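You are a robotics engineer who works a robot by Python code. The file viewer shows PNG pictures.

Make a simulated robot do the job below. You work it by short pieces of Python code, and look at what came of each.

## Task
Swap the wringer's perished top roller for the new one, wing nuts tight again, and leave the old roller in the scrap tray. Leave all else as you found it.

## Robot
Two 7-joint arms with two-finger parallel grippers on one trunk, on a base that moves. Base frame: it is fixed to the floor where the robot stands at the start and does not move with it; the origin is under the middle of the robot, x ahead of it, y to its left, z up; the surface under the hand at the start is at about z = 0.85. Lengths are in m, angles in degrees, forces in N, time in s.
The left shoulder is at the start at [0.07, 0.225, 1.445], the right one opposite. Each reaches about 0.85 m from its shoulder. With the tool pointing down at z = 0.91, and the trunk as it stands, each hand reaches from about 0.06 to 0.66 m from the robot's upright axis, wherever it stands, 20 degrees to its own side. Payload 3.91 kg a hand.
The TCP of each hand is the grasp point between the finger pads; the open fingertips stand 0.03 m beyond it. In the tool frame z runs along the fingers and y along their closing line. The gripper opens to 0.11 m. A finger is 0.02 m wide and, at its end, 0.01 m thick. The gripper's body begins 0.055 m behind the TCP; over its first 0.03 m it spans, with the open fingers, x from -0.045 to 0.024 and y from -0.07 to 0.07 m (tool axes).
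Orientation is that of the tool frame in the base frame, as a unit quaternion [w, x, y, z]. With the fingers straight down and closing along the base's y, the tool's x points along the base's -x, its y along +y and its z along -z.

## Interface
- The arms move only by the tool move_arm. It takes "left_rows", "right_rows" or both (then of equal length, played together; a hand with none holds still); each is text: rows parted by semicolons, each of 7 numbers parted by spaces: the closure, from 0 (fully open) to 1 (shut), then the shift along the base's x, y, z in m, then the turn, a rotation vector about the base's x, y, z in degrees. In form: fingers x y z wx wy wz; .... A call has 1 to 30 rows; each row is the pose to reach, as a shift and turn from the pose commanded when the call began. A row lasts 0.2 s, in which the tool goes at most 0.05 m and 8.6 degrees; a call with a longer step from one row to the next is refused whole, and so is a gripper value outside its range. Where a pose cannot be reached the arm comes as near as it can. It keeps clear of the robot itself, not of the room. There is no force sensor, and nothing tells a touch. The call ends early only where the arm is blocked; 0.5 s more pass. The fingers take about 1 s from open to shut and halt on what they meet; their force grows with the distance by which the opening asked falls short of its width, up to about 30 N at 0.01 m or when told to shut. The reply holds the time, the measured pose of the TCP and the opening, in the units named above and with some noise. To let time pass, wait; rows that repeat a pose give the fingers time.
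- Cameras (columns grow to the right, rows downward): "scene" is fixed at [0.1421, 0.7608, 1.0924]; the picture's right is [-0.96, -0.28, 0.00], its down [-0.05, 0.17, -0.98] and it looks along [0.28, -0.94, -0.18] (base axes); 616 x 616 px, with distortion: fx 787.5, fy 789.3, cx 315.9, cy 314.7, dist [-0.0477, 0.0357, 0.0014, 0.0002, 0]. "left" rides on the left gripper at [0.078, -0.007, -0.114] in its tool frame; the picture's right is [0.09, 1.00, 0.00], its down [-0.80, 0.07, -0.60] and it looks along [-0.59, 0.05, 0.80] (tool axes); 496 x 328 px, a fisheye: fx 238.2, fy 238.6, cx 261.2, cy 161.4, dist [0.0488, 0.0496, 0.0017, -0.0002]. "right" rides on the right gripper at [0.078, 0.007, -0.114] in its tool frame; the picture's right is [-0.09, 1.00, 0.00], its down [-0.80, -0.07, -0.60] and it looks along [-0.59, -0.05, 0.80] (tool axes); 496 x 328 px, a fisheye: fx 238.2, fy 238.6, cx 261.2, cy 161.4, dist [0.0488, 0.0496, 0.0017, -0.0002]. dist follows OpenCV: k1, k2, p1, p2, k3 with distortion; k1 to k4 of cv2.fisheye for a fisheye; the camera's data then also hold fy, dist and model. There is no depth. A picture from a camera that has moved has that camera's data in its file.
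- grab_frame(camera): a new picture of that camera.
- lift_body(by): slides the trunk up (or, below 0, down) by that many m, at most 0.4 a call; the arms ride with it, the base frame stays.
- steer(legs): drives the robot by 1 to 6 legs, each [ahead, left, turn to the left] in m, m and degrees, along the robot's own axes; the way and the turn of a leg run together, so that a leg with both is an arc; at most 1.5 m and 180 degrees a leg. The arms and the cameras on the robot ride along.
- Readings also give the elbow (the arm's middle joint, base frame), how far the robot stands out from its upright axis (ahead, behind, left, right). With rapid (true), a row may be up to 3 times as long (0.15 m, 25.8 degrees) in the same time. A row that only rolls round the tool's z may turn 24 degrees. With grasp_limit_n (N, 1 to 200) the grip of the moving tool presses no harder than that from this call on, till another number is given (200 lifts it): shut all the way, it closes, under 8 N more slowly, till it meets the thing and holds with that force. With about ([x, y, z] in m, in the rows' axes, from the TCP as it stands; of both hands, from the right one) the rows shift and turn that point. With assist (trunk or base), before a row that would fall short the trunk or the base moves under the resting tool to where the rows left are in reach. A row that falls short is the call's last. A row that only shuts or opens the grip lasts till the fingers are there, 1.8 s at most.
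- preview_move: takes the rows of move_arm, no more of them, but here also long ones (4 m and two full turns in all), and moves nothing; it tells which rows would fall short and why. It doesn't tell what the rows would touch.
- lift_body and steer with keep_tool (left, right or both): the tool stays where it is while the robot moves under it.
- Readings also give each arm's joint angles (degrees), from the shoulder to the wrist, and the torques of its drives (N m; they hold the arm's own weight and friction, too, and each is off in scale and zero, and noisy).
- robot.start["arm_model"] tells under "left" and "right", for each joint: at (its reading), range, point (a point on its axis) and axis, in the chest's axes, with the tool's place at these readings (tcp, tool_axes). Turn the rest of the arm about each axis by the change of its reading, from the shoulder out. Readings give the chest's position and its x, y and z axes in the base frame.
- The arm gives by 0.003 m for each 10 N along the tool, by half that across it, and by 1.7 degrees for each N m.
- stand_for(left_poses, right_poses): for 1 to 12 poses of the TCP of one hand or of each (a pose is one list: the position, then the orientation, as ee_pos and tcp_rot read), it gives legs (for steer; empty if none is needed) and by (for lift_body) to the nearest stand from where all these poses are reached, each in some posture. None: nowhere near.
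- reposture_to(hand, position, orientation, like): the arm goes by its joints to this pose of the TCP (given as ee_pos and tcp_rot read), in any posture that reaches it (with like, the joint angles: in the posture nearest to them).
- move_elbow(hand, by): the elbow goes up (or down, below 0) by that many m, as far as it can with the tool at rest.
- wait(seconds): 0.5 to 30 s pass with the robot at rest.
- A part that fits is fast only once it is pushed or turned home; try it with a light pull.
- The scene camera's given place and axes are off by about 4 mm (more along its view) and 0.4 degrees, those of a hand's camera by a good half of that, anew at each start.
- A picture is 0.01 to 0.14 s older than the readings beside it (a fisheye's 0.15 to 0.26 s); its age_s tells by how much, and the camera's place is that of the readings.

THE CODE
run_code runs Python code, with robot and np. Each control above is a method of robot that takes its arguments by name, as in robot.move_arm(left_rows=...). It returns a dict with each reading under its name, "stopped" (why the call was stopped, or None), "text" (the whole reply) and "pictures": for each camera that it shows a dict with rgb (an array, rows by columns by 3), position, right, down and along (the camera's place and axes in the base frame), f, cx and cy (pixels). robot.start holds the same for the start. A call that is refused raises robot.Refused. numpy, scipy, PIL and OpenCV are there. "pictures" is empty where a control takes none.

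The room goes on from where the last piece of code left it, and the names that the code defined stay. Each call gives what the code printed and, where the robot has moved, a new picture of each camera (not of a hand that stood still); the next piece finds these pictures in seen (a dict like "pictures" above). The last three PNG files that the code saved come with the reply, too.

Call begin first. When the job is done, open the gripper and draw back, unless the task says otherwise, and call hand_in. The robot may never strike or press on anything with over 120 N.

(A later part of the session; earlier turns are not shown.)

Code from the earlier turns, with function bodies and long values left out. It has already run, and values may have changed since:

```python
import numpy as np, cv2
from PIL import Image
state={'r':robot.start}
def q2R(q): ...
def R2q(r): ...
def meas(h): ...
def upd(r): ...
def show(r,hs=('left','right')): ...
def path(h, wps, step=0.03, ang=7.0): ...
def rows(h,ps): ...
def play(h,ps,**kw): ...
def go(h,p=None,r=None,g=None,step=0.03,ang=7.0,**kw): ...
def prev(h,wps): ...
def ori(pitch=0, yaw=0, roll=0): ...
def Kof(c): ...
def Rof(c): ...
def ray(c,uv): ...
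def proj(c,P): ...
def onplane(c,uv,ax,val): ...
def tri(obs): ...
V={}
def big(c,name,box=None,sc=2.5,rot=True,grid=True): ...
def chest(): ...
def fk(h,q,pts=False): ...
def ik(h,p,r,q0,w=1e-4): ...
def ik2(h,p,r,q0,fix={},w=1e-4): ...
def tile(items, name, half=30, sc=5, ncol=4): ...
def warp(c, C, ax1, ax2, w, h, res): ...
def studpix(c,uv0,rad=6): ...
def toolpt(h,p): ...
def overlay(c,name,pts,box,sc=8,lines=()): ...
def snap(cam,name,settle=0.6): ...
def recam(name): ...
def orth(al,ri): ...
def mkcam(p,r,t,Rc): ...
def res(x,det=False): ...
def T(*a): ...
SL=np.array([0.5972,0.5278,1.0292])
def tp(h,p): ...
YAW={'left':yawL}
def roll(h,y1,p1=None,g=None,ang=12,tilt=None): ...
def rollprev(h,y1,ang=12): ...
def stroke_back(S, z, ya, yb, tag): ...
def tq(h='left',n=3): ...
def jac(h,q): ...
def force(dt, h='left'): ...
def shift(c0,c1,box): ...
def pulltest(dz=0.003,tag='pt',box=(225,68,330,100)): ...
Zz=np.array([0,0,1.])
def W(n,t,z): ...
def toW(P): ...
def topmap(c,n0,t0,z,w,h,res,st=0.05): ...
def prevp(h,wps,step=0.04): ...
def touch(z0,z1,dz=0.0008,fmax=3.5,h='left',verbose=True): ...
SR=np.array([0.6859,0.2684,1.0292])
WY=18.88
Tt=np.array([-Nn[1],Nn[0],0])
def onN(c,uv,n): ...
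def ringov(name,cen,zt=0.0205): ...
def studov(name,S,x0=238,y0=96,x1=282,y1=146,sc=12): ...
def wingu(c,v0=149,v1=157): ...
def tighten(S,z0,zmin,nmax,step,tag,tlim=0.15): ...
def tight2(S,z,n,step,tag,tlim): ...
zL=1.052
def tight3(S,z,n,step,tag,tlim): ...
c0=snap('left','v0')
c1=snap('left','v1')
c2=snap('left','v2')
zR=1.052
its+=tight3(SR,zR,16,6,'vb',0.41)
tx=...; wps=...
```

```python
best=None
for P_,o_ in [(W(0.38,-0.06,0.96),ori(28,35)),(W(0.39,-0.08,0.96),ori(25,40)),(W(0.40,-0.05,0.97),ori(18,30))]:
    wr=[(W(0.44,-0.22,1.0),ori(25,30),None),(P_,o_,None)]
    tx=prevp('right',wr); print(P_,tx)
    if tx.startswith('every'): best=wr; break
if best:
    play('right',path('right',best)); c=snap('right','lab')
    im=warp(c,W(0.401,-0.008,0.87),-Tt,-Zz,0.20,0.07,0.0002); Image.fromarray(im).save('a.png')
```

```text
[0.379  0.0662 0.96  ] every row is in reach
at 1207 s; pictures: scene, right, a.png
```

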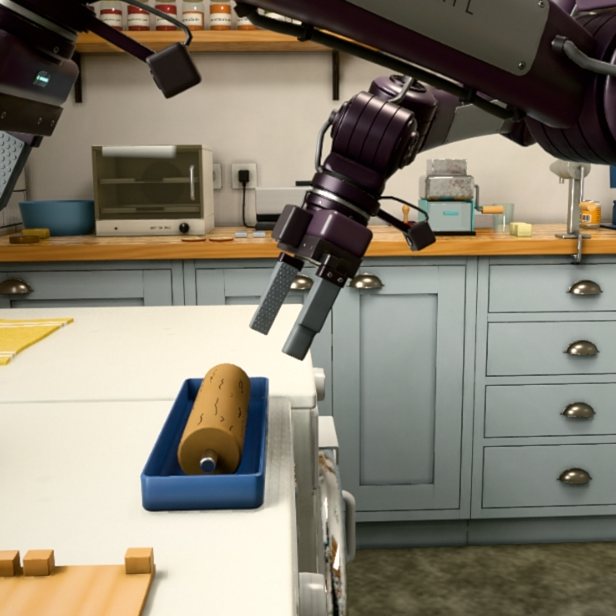

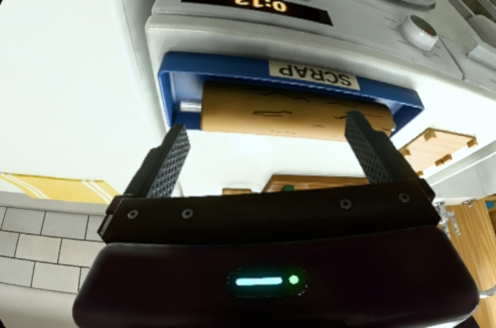

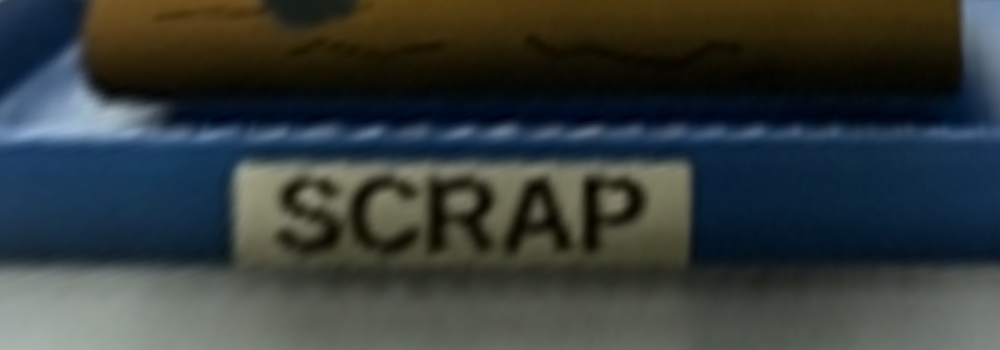

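```python
wr=[(W(0.44,-0.22,1.0),ori(25,30),None),(np.array([0.52,-0.22,1.04]),ori(30,20),None)]
tx=prevp('right',wr); print(tx)
if tx.startswith('every'): play('right',path('right',wr))
r=upd(robot.wait(seconds=2)); show(r)
c=snap('scene','sEnd',0); print('tray shift',shift(V['s0'],c,(138,470,268,515)),'cradle shift',shift(V['s0'],c,(125,545,160,600)))
```

```text
every row is in reach
t 1211.9 stopped None
left [0.4682, 0.3992, 1.0794] [0.242, -0.127, 0.961, 0.033] gap 0.11 q [2.6, -3.4, 38.9, 110.8, -53.6, -81.1, 30.1] tq [8.08, 3.62, -0.68, 8.67, 0.32, 0.41, -0.03]
right [0.5201, -0.2215, 1.0393] [0.254, -0.169, 0.951, 0.047] gap 0.1101 q [14.4, 43.9, -24.8, 102.0, -55.8, -41.9, 72.0] tq [7.1, 5.86, 6.18, 4.51, 1.04, 0.02, -0.04]
tray shift [1.638  0.3632] cradle shift [ 5.6835 -0.981 ]
at 1212 s; pictures: scene, right
```

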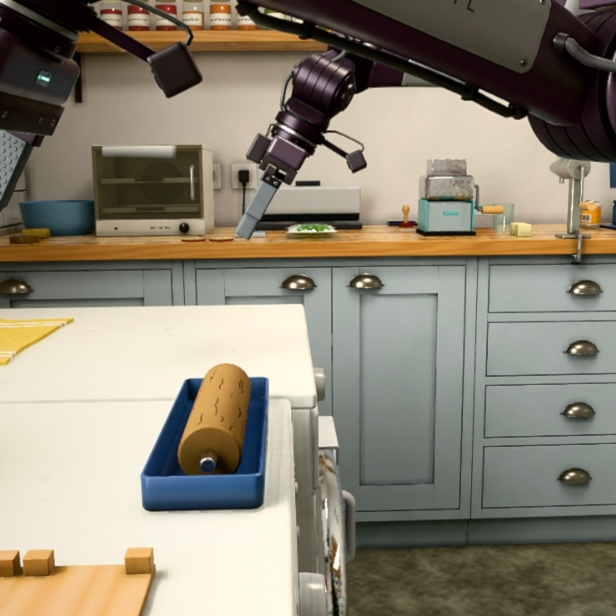

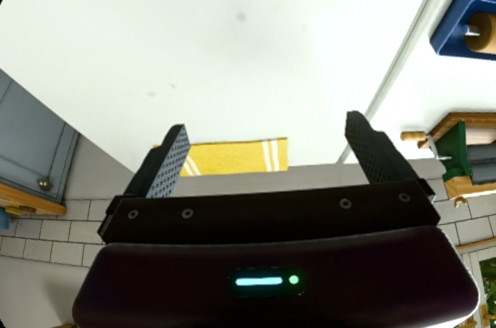

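Request:
hand_in()

```text
Handed in.
```

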